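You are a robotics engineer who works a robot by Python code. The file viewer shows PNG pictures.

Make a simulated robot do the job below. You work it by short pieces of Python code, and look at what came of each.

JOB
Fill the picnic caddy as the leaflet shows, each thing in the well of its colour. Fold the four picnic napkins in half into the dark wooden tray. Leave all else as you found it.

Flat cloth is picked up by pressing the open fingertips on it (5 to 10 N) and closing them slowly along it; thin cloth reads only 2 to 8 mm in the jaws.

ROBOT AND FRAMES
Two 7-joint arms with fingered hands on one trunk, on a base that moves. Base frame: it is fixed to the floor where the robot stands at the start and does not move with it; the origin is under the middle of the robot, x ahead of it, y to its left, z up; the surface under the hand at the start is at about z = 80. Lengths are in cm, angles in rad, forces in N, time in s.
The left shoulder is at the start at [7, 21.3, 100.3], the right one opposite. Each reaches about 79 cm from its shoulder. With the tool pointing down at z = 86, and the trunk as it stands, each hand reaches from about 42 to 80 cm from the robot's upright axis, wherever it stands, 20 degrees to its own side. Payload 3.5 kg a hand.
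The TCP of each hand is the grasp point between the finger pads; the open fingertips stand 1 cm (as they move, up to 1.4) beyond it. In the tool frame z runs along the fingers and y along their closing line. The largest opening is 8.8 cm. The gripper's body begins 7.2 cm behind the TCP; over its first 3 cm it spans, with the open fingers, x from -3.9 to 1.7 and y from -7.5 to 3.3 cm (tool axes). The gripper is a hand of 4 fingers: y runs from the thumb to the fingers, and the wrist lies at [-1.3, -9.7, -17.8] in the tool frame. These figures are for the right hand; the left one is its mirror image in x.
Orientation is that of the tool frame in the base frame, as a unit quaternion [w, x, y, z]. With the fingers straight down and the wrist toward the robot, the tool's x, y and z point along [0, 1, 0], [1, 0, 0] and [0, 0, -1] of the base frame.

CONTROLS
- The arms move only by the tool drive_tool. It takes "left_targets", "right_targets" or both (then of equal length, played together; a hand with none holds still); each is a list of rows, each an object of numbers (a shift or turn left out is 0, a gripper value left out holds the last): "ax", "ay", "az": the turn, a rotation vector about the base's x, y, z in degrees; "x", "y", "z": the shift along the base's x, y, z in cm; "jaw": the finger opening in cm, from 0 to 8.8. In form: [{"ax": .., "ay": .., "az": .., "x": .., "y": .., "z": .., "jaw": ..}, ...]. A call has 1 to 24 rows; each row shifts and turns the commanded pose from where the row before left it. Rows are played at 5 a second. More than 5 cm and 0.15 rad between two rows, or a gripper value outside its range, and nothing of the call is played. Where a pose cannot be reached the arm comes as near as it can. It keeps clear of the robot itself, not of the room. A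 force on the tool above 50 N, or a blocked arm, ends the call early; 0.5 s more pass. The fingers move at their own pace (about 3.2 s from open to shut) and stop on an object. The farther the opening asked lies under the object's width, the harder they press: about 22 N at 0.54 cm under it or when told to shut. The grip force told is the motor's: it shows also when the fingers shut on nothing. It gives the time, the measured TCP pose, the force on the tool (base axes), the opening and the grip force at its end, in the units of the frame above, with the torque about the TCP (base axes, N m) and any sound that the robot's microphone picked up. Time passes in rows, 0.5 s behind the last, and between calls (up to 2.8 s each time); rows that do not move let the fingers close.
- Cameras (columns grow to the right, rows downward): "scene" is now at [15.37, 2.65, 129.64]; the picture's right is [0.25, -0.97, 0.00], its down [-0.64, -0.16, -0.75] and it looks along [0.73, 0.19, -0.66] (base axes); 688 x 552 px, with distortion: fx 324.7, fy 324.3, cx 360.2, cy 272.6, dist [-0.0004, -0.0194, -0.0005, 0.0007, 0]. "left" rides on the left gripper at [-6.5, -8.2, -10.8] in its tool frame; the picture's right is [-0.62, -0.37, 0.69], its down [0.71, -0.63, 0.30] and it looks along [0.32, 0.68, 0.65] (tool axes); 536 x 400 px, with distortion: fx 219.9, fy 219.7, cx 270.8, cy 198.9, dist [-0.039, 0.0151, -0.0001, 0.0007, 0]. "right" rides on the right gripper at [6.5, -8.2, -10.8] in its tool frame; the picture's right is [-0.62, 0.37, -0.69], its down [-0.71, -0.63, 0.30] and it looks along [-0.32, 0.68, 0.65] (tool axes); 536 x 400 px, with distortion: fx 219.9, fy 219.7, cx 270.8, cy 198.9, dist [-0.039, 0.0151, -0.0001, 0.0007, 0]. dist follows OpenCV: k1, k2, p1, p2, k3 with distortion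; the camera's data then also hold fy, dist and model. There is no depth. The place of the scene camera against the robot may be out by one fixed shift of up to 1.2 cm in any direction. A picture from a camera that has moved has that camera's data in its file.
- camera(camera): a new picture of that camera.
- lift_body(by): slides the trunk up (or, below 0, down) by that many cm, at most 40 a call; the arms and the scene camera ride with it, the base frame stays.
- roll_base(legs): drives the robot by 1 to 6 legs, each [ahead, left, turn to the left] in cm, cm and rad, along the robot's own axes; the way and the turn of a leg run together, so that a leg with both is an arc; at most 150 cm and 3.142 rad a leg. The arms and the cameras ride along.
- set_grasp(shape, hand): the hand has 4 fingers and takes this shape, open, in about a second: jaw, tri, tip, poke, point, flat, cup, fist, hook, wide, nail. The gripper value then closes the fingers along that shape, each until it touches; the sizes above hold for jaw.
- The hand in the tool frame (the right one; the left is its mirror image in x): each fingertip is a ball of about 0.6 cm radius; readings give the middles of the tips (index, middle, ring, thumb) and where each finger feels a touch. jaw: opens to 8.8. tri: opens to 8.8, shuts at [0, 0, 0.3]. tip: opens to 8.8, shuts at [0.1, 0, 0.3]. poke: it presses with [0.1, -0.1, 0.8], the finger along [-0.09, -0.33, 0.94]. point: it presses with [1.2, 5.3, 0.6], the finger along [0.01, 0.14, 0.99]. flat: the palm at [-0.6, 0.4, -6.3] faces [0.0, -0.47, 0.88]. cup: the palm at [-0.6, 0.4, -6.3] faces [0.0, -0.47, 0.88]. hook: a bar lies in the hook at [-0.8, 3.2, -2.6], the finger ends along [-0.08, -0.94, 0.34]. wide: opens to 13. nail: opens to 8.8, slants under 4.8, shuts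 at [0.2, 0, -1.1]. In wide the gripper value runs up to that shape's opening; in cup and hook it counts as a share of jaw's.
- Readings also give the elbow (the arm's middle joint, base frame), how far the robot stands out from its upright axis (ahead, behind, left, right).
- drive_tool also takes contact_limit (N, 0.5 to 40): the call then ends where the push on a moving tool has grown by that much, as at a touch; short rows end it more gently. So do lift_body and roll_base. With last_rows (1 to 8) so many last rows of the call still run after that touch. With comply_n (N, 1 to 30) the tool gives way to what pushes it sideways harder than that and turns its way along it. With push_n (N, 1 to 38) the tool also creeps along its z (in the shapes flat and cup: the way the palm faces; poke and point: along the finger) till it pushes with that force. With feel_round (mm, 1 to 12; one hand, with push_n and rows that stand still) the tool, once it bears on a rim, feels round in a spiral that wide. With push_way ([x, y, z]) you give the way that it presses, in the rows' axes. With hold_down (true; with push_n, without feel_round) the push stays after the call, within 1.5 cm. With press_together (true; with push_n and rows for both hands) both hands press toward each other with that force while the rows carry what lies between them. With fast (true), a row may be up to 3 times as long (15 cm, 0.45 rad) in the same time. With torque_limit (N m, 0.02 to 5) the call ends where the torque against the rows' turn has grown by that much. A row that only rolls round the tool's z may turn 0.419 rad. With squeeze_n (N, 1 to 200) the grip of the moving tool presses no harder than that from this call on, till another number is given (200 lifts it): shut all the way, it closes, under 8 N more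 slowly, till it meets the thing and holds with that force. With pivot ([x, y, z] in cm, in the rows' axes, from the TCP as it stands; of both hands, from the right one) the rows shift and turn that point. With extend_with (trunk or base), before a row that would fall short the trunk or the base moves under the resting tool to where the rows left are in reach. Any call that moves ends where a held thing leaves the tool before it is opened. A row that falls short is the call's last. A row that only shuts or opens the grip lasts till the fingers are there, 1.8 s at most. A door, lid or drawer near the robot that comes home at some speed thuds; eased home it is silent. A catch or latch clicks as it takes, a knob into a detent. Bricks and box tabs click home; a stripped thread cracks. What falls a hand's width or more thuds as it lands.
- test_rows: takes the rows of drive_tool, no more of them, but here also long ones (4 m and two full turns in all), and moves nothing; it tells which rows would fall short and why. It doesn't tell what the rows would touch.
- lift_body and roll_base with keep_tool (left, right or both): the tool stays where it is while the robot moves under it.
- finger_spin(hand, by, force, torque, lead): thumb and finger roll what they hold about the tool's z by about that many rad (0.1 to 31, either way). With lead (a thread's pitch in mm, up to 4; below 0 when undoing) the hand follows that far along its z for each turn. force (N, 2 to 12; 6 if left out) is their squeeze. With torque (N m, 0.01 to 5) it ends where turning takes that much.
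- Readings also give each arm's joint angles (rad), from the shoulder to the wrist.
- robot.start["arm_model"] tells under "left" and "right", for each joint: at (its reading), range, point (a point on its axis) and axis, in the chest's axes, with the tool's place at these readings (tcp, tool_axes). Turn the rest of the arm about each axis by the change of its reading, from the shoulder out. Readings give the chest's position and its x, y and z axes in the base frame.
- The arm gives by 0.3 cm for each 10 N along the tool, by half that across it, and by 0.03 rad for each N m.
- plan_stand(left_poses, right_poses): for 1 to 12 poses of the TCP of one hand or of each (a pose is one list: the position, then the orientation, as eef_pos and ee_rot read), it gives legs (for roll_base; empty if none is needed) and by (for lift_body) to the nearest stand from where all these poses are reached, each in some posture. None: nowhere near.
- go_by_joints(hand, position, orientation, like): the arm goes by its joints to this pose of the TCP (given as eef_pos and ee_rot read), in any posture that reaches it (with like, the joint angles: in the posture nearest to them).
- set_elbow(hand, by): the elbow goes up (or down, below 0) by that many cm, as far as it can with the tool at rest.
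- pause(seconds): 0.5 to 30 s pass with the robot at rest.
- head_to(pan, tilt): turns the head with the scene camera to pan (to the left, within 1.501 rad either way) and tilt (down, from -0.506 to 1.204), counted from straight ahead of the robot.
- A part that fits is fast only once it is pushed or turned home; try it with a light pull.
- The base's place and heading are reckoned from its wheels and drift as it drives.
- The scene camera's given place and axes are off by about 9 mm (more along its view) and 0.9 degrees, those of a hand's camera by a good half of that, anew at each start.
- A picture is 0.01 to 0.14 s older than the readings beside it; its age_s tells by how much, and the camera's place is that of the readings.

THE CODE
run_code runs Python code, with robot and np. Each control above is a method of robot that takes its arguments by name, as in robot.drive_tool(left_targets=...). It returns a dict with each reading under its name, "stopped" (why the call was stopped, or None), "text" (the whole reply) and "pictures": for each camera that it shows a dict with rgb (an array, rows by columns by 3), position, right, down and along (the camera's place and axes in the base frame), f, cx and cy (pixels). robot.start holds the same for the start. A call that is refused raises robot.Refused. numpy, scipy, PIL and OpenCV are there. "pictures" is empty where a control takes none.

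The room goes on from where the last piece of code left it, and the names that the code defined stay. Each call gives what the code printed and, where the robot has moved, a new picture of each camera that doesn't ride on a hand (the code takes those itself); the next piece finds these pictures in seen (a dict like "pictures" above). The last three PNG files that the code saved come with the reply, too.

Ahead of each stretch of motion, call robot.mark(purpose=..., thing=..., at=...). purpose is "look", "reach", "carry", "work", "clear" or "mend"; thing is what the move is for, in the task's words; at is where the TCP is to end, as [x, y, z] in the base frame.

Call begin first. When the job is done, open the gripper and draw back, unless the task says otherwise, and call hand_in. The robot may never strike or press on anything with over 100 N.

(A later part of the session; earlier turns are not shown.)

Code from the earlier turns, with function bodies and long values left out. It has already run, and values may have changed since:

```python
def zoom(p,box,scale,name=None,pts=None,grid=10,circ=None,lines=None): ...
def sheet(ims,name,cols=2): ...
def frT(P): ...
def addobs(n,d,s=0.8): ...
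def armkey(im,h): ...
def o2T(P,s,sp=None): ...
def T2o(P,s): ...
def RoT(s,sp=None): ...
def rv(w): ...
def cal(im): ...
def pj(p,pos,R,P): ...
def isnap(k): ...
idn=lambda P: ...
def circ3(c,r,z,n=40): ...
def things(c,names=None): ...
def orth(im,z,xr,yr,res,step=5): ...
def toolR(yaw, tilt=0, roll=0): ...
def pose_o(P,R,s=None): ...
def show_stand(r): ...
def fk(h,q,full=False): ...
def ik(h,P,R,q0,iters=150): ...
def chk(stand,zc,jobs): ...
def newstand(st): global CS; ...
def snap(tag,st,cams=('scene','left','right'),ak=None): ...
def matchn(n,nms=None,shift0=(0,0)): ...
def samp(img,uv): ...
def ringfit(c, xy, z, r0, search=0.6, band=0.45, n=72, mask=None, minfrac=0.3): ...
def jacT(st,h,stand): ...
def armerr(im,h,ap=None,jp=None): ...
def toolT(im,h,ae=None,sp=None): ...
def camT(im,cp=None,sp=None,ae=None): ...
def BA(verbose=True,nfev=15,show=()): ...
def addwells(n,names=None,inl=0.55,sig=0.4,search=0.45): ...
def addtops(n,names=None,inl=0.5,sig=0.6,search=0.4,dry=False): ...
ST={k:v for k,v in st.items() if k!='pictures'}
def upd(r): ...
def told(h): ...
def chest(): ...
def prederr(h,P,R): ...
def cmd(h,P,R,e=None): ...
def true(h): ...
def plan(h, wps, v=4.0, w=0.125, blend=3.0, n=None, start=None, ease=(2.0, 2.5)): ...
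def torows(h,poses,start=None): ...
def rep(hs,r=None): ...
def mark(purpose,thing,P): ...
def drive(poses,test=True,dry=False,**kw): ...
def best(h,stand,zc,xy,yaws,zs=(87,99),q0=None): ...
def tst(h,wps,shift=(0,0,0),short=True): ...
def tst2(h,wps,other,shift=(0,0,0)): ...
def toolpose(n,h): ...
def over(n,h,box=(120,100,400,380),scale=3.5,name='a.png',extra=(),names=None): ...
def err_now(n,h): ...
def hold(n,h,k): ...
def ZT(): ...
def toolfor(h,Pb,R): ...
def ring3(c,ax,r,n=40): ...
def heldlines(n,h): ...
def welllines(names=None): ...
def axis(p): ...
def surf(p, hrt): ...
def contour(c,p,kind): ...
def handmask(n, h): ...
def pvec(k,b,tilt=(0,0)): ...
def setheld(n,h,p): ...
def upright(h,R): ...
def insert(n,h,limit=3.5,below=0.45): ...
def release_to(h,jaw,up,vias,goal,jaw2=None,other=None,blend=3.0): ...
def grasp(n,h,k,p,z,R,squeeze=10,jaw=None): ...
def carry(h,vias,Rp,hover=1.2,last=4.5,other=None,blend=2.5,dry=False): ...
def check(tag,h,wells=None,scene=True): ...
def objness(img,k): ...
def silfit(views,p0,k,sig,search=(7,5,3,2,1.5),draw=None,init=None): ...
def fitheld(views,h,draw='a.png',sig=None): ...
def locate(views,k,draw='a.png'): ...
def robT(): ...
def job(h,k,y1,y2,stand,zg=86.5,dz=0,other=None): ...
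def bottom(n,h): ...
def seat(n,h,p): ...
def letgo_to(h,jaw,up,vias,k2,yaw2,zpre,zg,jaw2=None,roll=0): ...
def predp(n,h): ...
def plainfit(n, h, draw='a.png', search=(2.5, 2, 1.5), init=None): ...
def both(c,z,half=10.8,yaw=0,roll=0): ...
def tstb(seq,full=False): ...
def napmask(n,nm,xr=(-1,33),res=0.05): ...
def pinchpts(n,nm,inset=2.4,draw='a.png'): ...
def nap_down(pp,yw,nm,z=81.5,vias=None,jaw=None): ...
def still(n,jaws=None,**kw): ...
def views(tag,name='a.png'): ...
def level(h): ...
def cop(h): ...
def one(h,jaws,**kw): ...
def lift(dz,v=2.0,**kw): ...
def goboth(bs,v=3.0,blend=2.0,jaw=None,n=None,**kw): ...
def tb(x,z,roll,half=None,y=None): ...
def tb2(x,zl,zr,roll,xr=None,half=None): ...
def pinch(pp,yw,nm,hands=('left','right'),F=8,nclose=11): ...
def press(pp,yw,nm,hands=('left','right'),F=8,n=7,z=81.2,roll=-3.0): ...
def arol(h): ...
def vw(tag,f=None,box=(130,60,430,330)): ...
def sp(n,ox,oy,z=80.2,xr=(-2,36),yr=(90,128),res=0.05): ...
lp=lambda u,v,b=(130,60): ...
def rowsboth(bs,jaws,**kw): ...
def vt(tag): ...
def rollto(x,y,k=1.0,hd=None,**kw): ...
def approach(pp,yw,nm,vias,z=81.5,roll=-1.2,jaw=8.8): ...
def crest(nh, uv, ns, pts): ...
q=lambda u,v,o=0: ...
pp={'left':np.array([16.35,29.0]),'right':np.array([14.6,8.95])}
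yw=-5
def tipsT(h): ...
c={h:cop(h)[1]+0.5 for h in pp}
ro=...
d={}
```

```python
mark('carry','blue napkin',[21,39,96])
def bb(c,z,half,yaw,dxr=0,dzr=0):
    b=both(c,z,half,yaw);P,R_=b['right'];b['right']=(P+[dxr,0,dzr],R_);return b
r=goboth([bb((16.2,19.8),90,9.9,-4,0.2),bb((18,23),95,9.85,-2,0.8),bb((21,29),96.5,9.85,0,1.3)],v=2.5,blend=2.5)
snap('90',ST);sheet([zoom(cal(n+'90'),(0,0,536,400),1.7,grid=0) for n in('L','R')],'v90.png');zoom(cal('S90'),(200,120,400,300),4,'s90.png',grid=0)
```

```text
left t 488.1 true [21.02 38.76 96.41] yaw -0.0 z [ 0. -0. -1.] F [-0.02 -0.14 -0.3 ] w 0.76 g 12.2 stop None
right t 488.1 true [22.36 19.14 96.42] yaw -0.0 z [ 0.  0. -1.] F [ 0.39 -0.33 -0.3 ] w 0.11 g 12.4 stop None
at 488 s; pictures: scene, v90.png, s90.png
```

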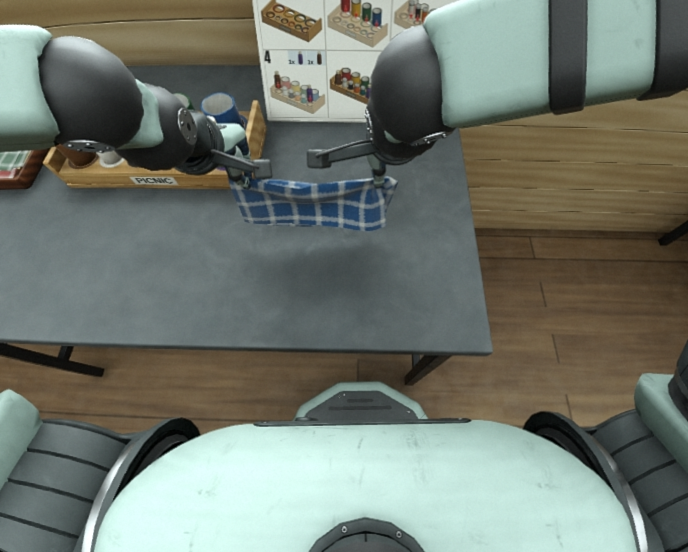

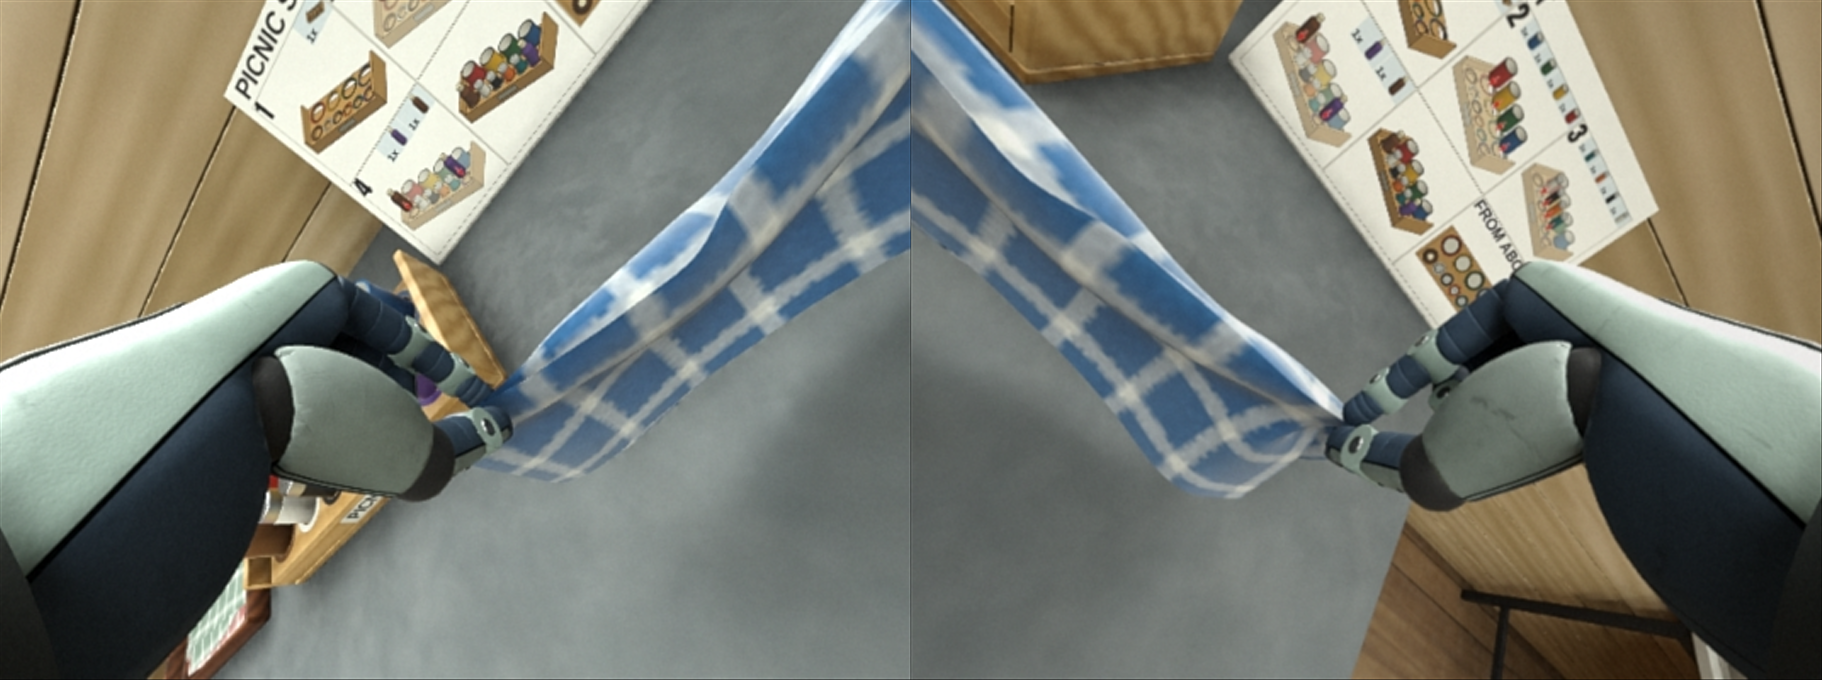

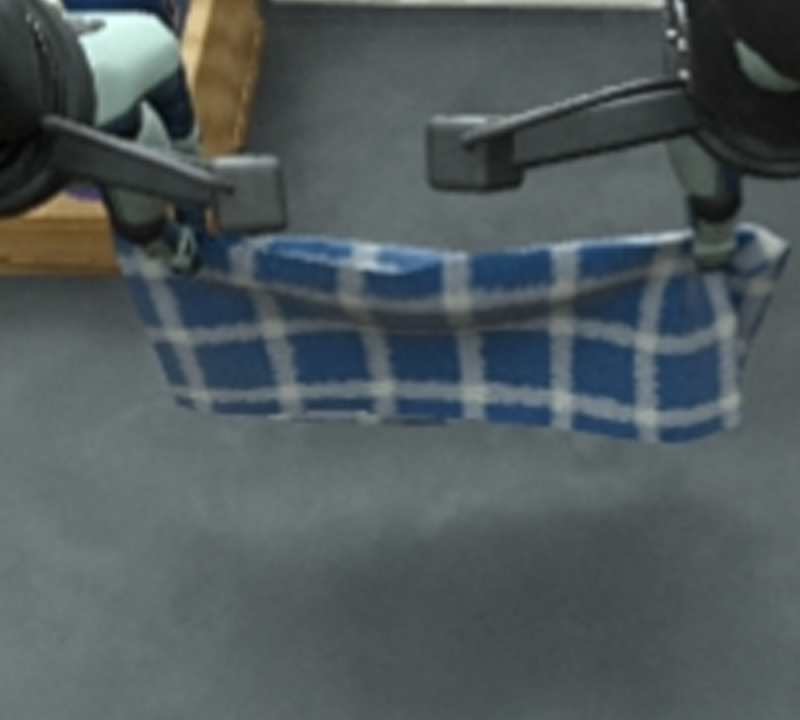

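```python
mark('carry','blue napkin',[21,120,96.5])
r=rollto(-24.4,103.2,1.0)
snap('91',ST);addwells('S91');BA(False);print(robT());rep(['left','right'])
orth('S91',83,(24,58),(70,130),0.05).save('o91.png')
```

```text
[1.7144403079129191, 81.52408570722604, 0.0]
None (array([-24.19, 101.81,   0.  ]), np.float64(0.028831361648190394))
S91 [('white', [0.11, -0.06], np.float64(0.6)), ('black', [0.11, -0.05], np.float64(0.75)), ('teal', [0.06, -0.02], np.float64(0.61))]
BA chi2 180/3569 table 80.01 plate 84.57 {}
(array([-24.39, 101.68,   0.  ]), np.float64(0.031657498226076525))
left t 493.1 true [ 20.88 119.2   96.49] yaw 0.6 z [ 0.  0. -1.] F [ 0.17 -0.38 -0.1 ] w 0.76 g 11.7 stop None
right t 493.1 true [22.45 99.52 96.48] yaw 0.6 z [ 0.  0. -1.] F [ 0.12 -0.16 -0.2 ] w 0.11 g 11.9 stop None
at 494 s; pictures: scene, o91.png
```

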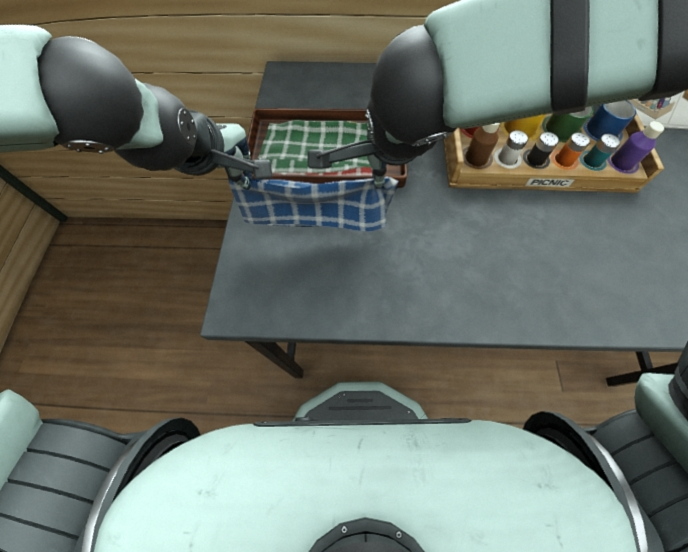

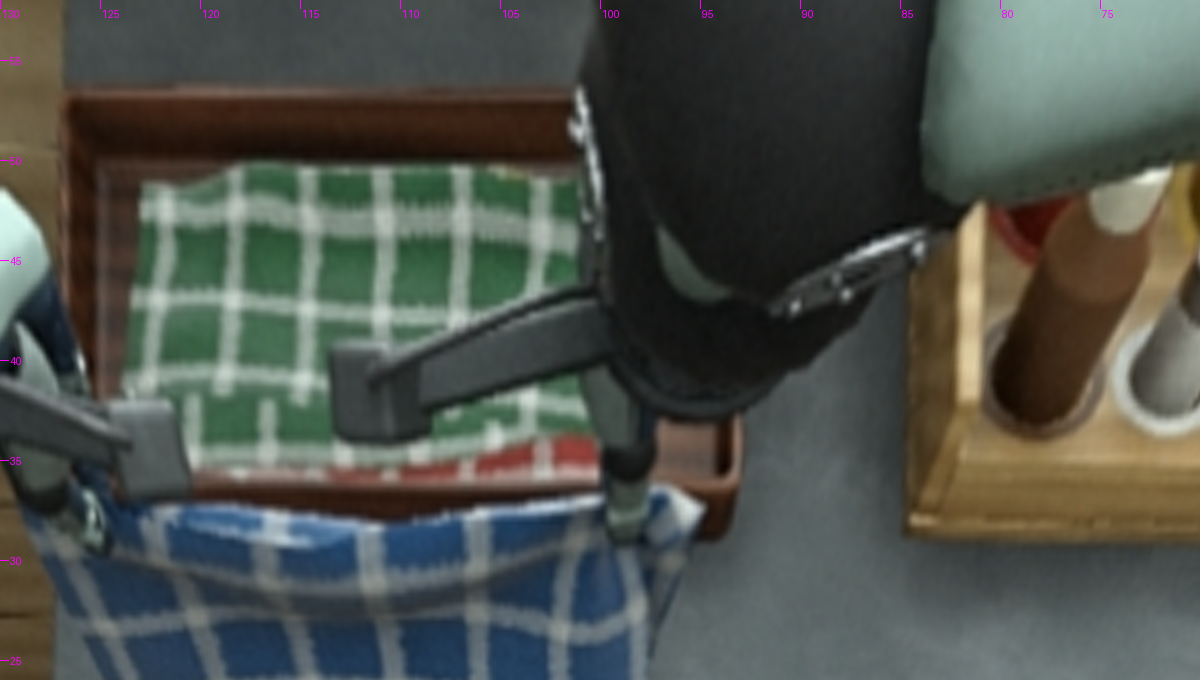

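```python
YT=110.3;HF=10.1
mark('carry','blue napkin',[46.8,YT+HF,83.4])
t3=lambda x,z,ro,dz=0.0:tb2(x,z,z+dz,ro,xr=x+1.5)
r=goboth([t3(24.5,91.2,0,0.5),t3(27.5,89.9,0,0.5),t3(34,88.9,-2,0.3),t3(40,87.4,-6,0.2),t3(44.7,85.6,-9),t3(46.9,83.4,-10)],v=2.0,blend=2.0)
vt('92')
```

```text
left t 499.1 true [ 47.12 120.49  83.28] yaw -0.7 z [ 0.17 -0.   -0.98] F [ 0.18 -0.88  0.1 ] w 0.76 g 12.0 stop None
right t 499.1 true [ 48.27 100.33  83.42] yaw -0.6 z [ 0.17 -0.01 -0.98] F [0.14 1.12 0.9 ] w 0.11 g 11.3 stop None
at 499 s; pictures: scene, v92.png, o92.png
```

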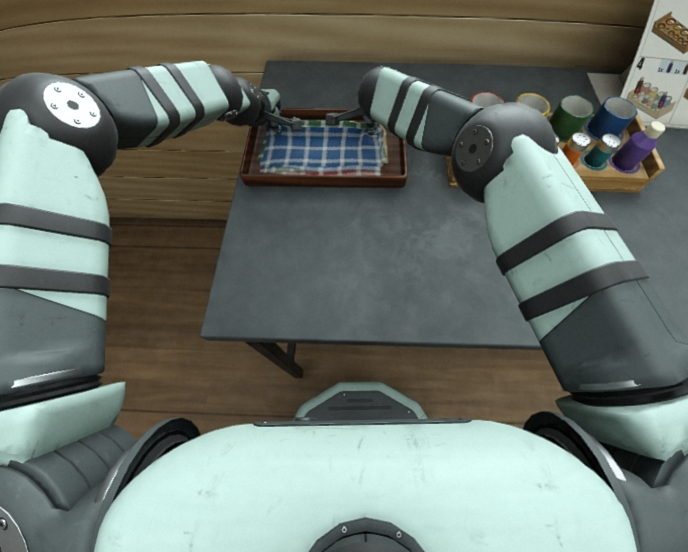

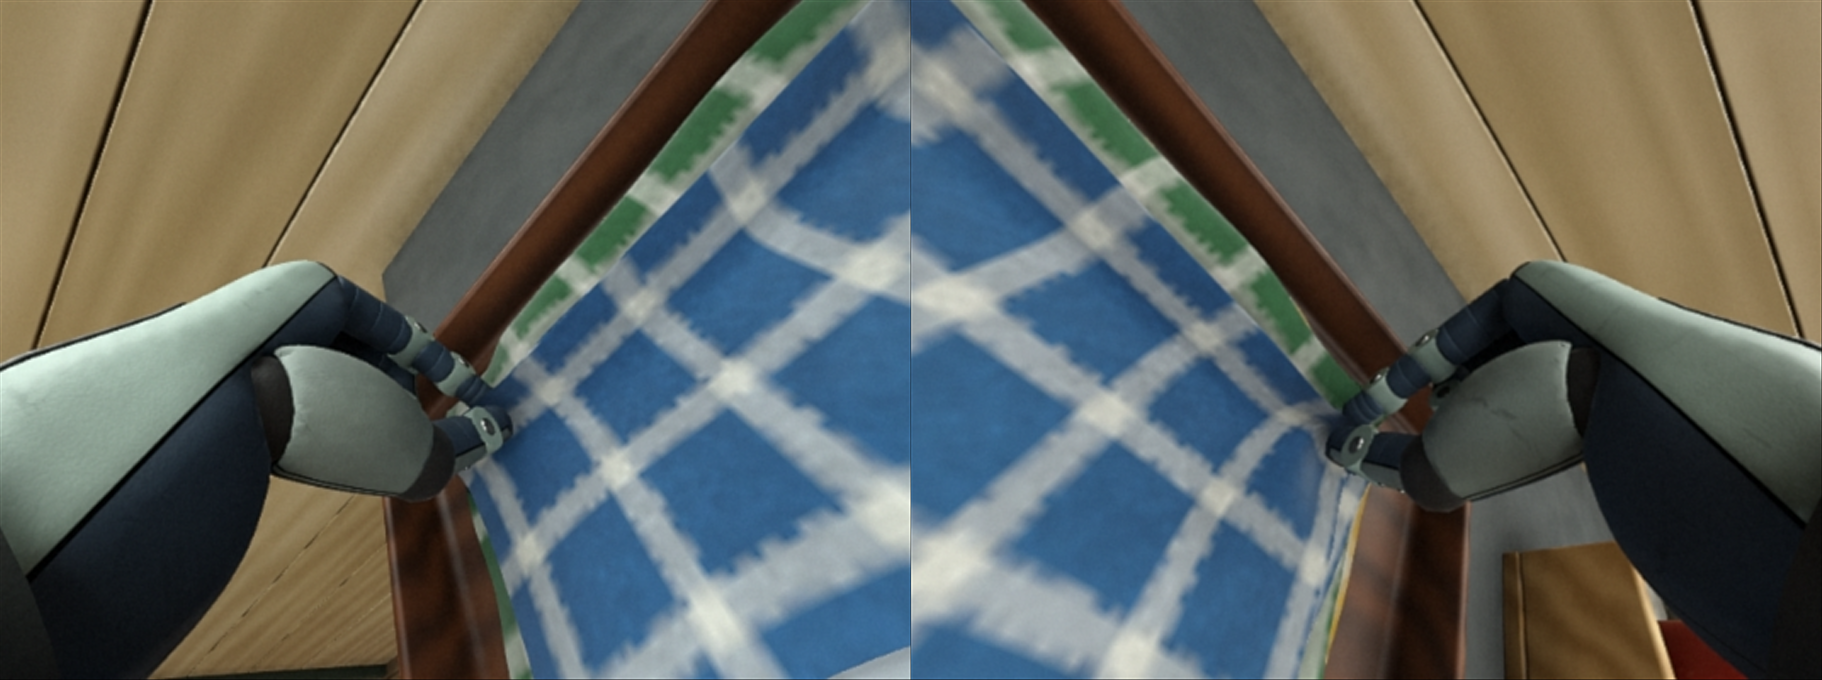

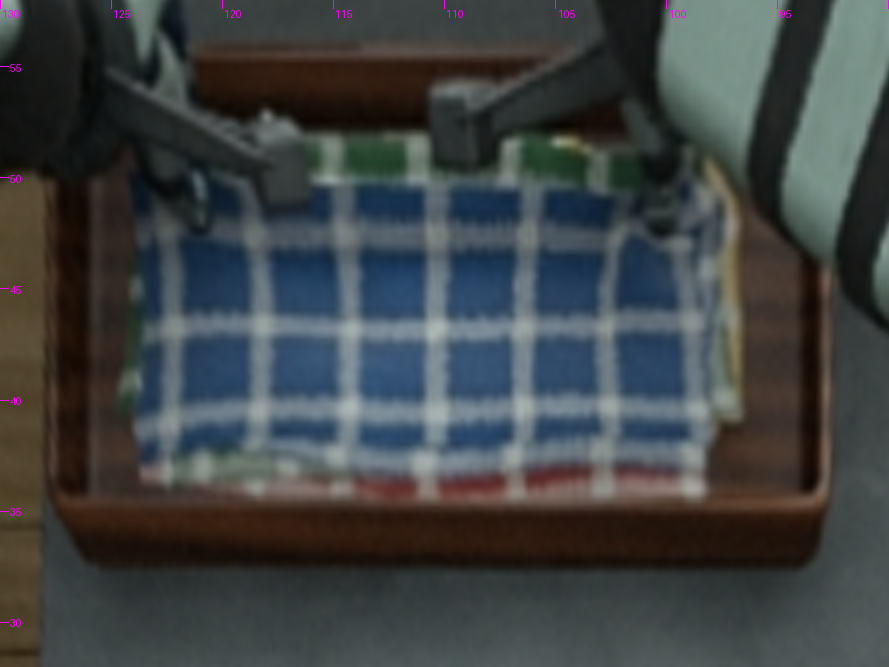

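```python
mark('clear','blue napkin',[36,YT+HF,100])
seq=[(47.2,48.3,83.1,None),(47.25,48.3,82.95,2.4),(47.25,48.3,82.95,2.4)]
d={'left':[cmd('left',[a,120.3,z],toolR(-0.7,0,-10))+(j,) for a,b,z,j in seq],'right':[cmd('right',[b,100.4,z+0.1],toolR(-0.7,0,-10))+(j,) for a,b,z,j in seq]}
r=drive(d)
r=goboth([tb2(47.6,84.3,84.4,-10,xr=48.5),tb2(48.2,87.2,87.2,-10,xr=48.8),tb(44,94,-6),tb(36,100,0)],v=3.0,blend=1.5,jaw=None)
vt('93');sheet([orth('L93',81.4,(31,55),(94,128),0.04,2),orth('R93',81.4,(31,55),(94,128),0.04,2)],'o93b.png')
```

```text
left t 500.1 true [ 47.2  120.4   82.95] yaw -0.7 z [ 0.17 -0.   -0.98] F [ 0.04 -0.22  0.4 ] w 2.3 g 0.0 stop None
right t 500.1 true [ 48.35 100.35  83.01] yaw -0.7 z [ 0.17  0.   -0.99] F [ 0.28 -0.03  0.  ] w 2.3 g 0.0 stop None
left t 503.1 true [ 36.06 120.38 100.05] yaw -0.7 z [-0.  0. -1.] F [ 0.12 -0.16  0.1 ] w 2.59 g 0.1 stop None
right t 503.1 true [ 35.86 100.19  99.94] yaw -1.1 z [-0. -0. -1.] F [ 0.32 -0.25 -0.4 ] w 2.45 g 0.1 stop None
at 503 s; pictures: scene, v93.png, o93.png, o93b.png
```

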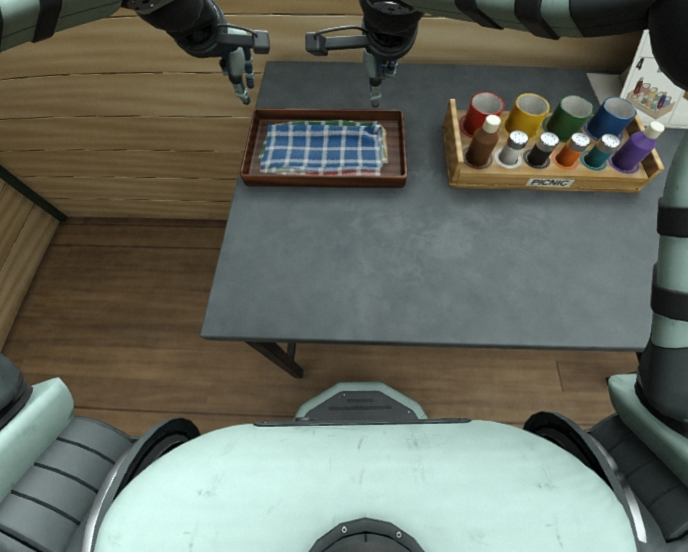

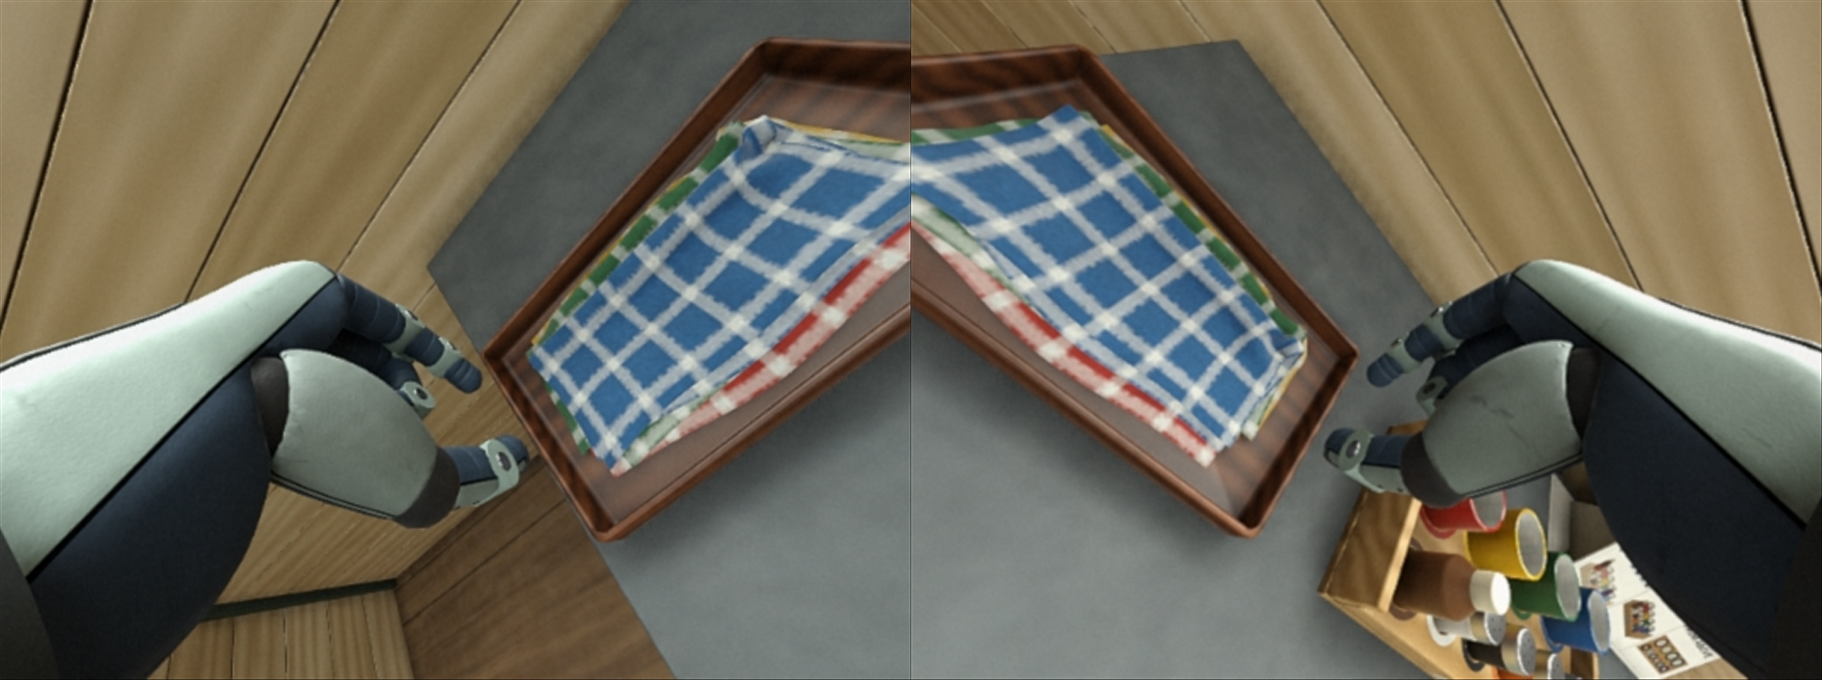

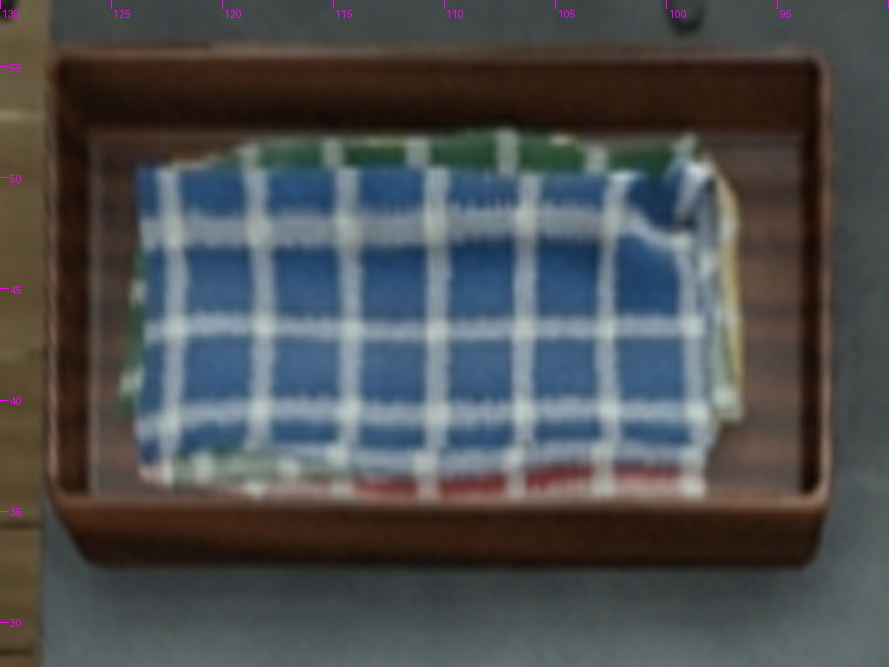

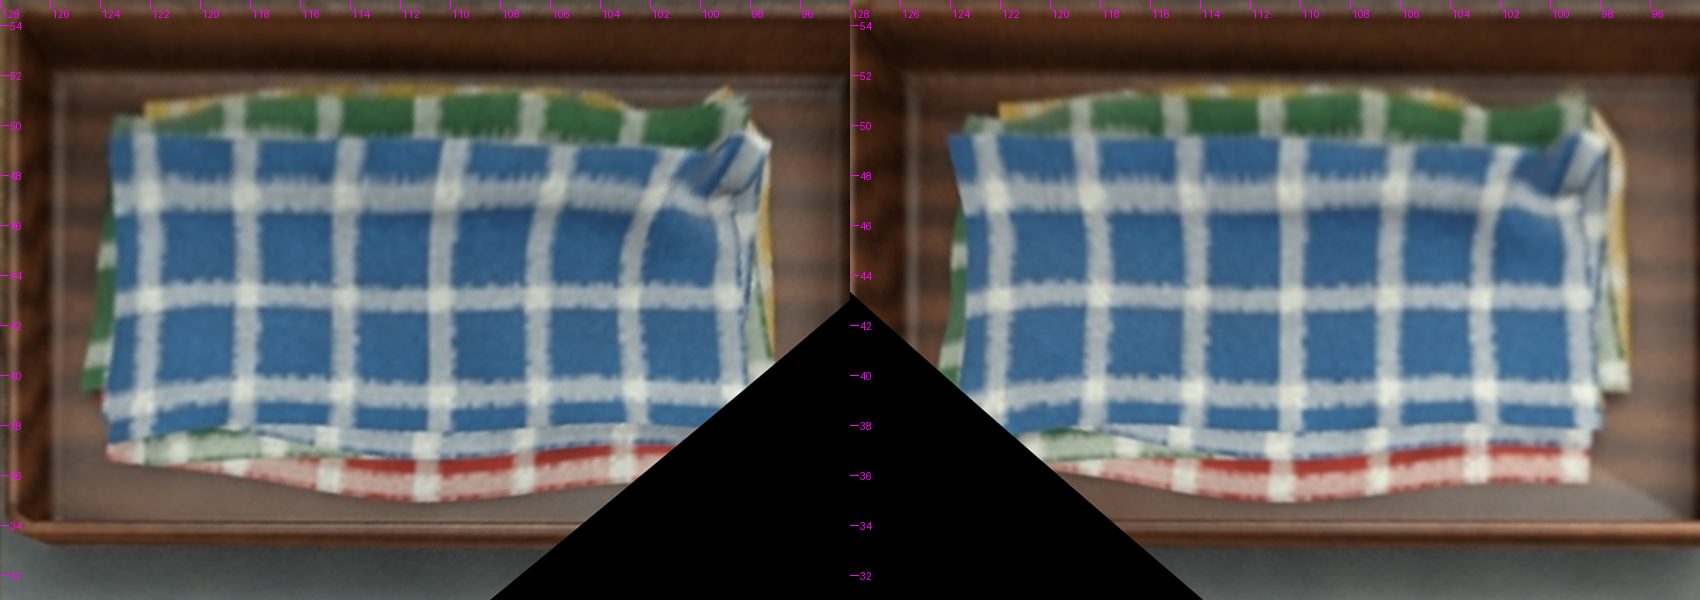

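```python
mark('clear','picnic napkins',[18,118,104])
r=goboth([both((18,106),104,13,0)],v=3.5,jaw=8.8)
snap('94',ST)
zoom(cal('S94'),(230,60,688,220),3.5,'s94.png',grid=0)
sheet([zoom(cal(n+'94'),(0,0,536,400),1.7,grid=0) for n in('L','R')],'v94.png')
```

```text
left t 505.2 true [ 18.06 118.95 104.  ] yaw 0.3 z [ 0. -0. -1.] F [-0.12  0.16  0.3 ] w 7.63 g 0.0 stop None
right t 505.2 true [ 17.94  93.   103.95] yaw -0.1 z [ 0.  0. -1.] F [ 0.4  -0.19 -0.3 ] w 7.74 g 0.1 stop None
at 507 s; pictures: scene, s94.png, v94.png
```

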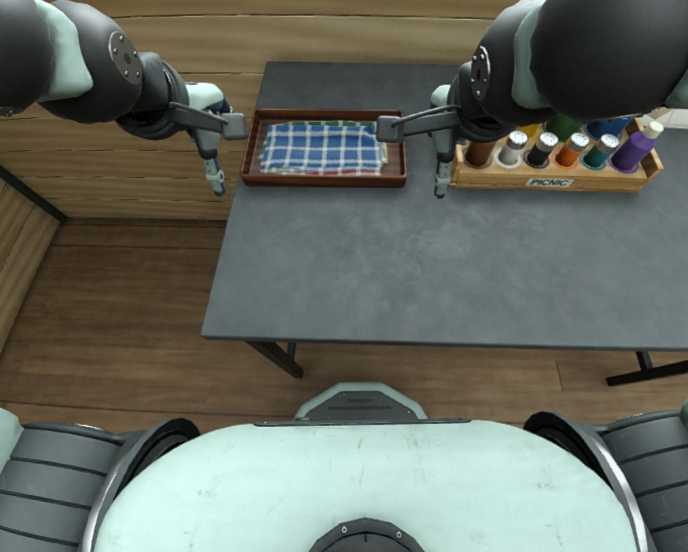

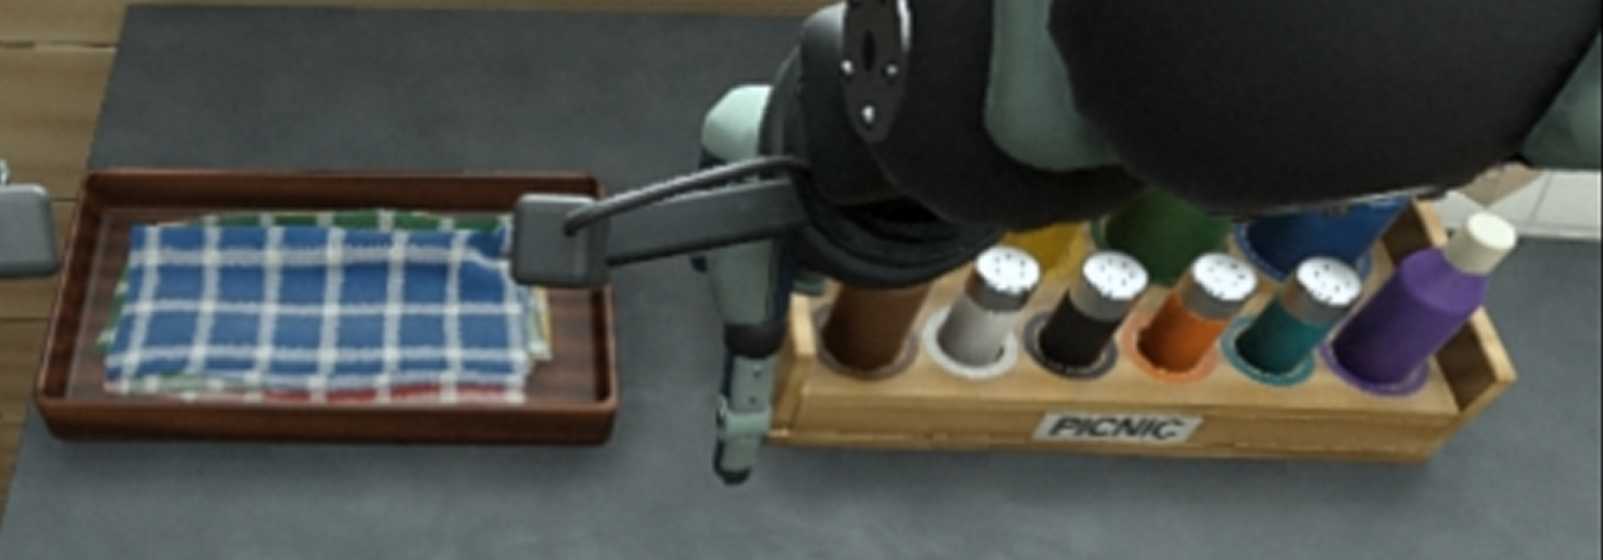

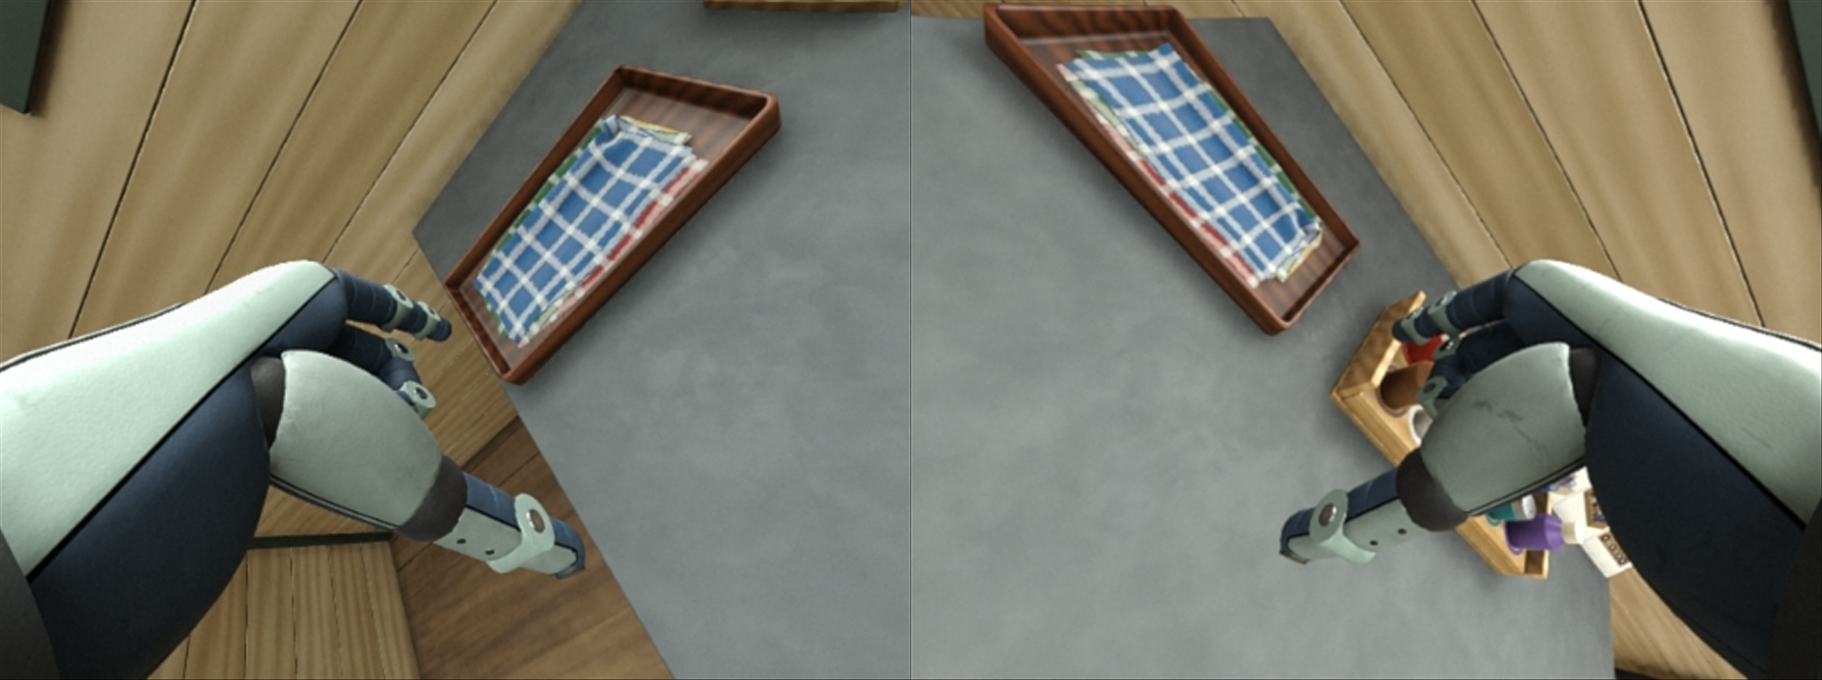

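Request:
hand_in()

```text
Handed in.
```

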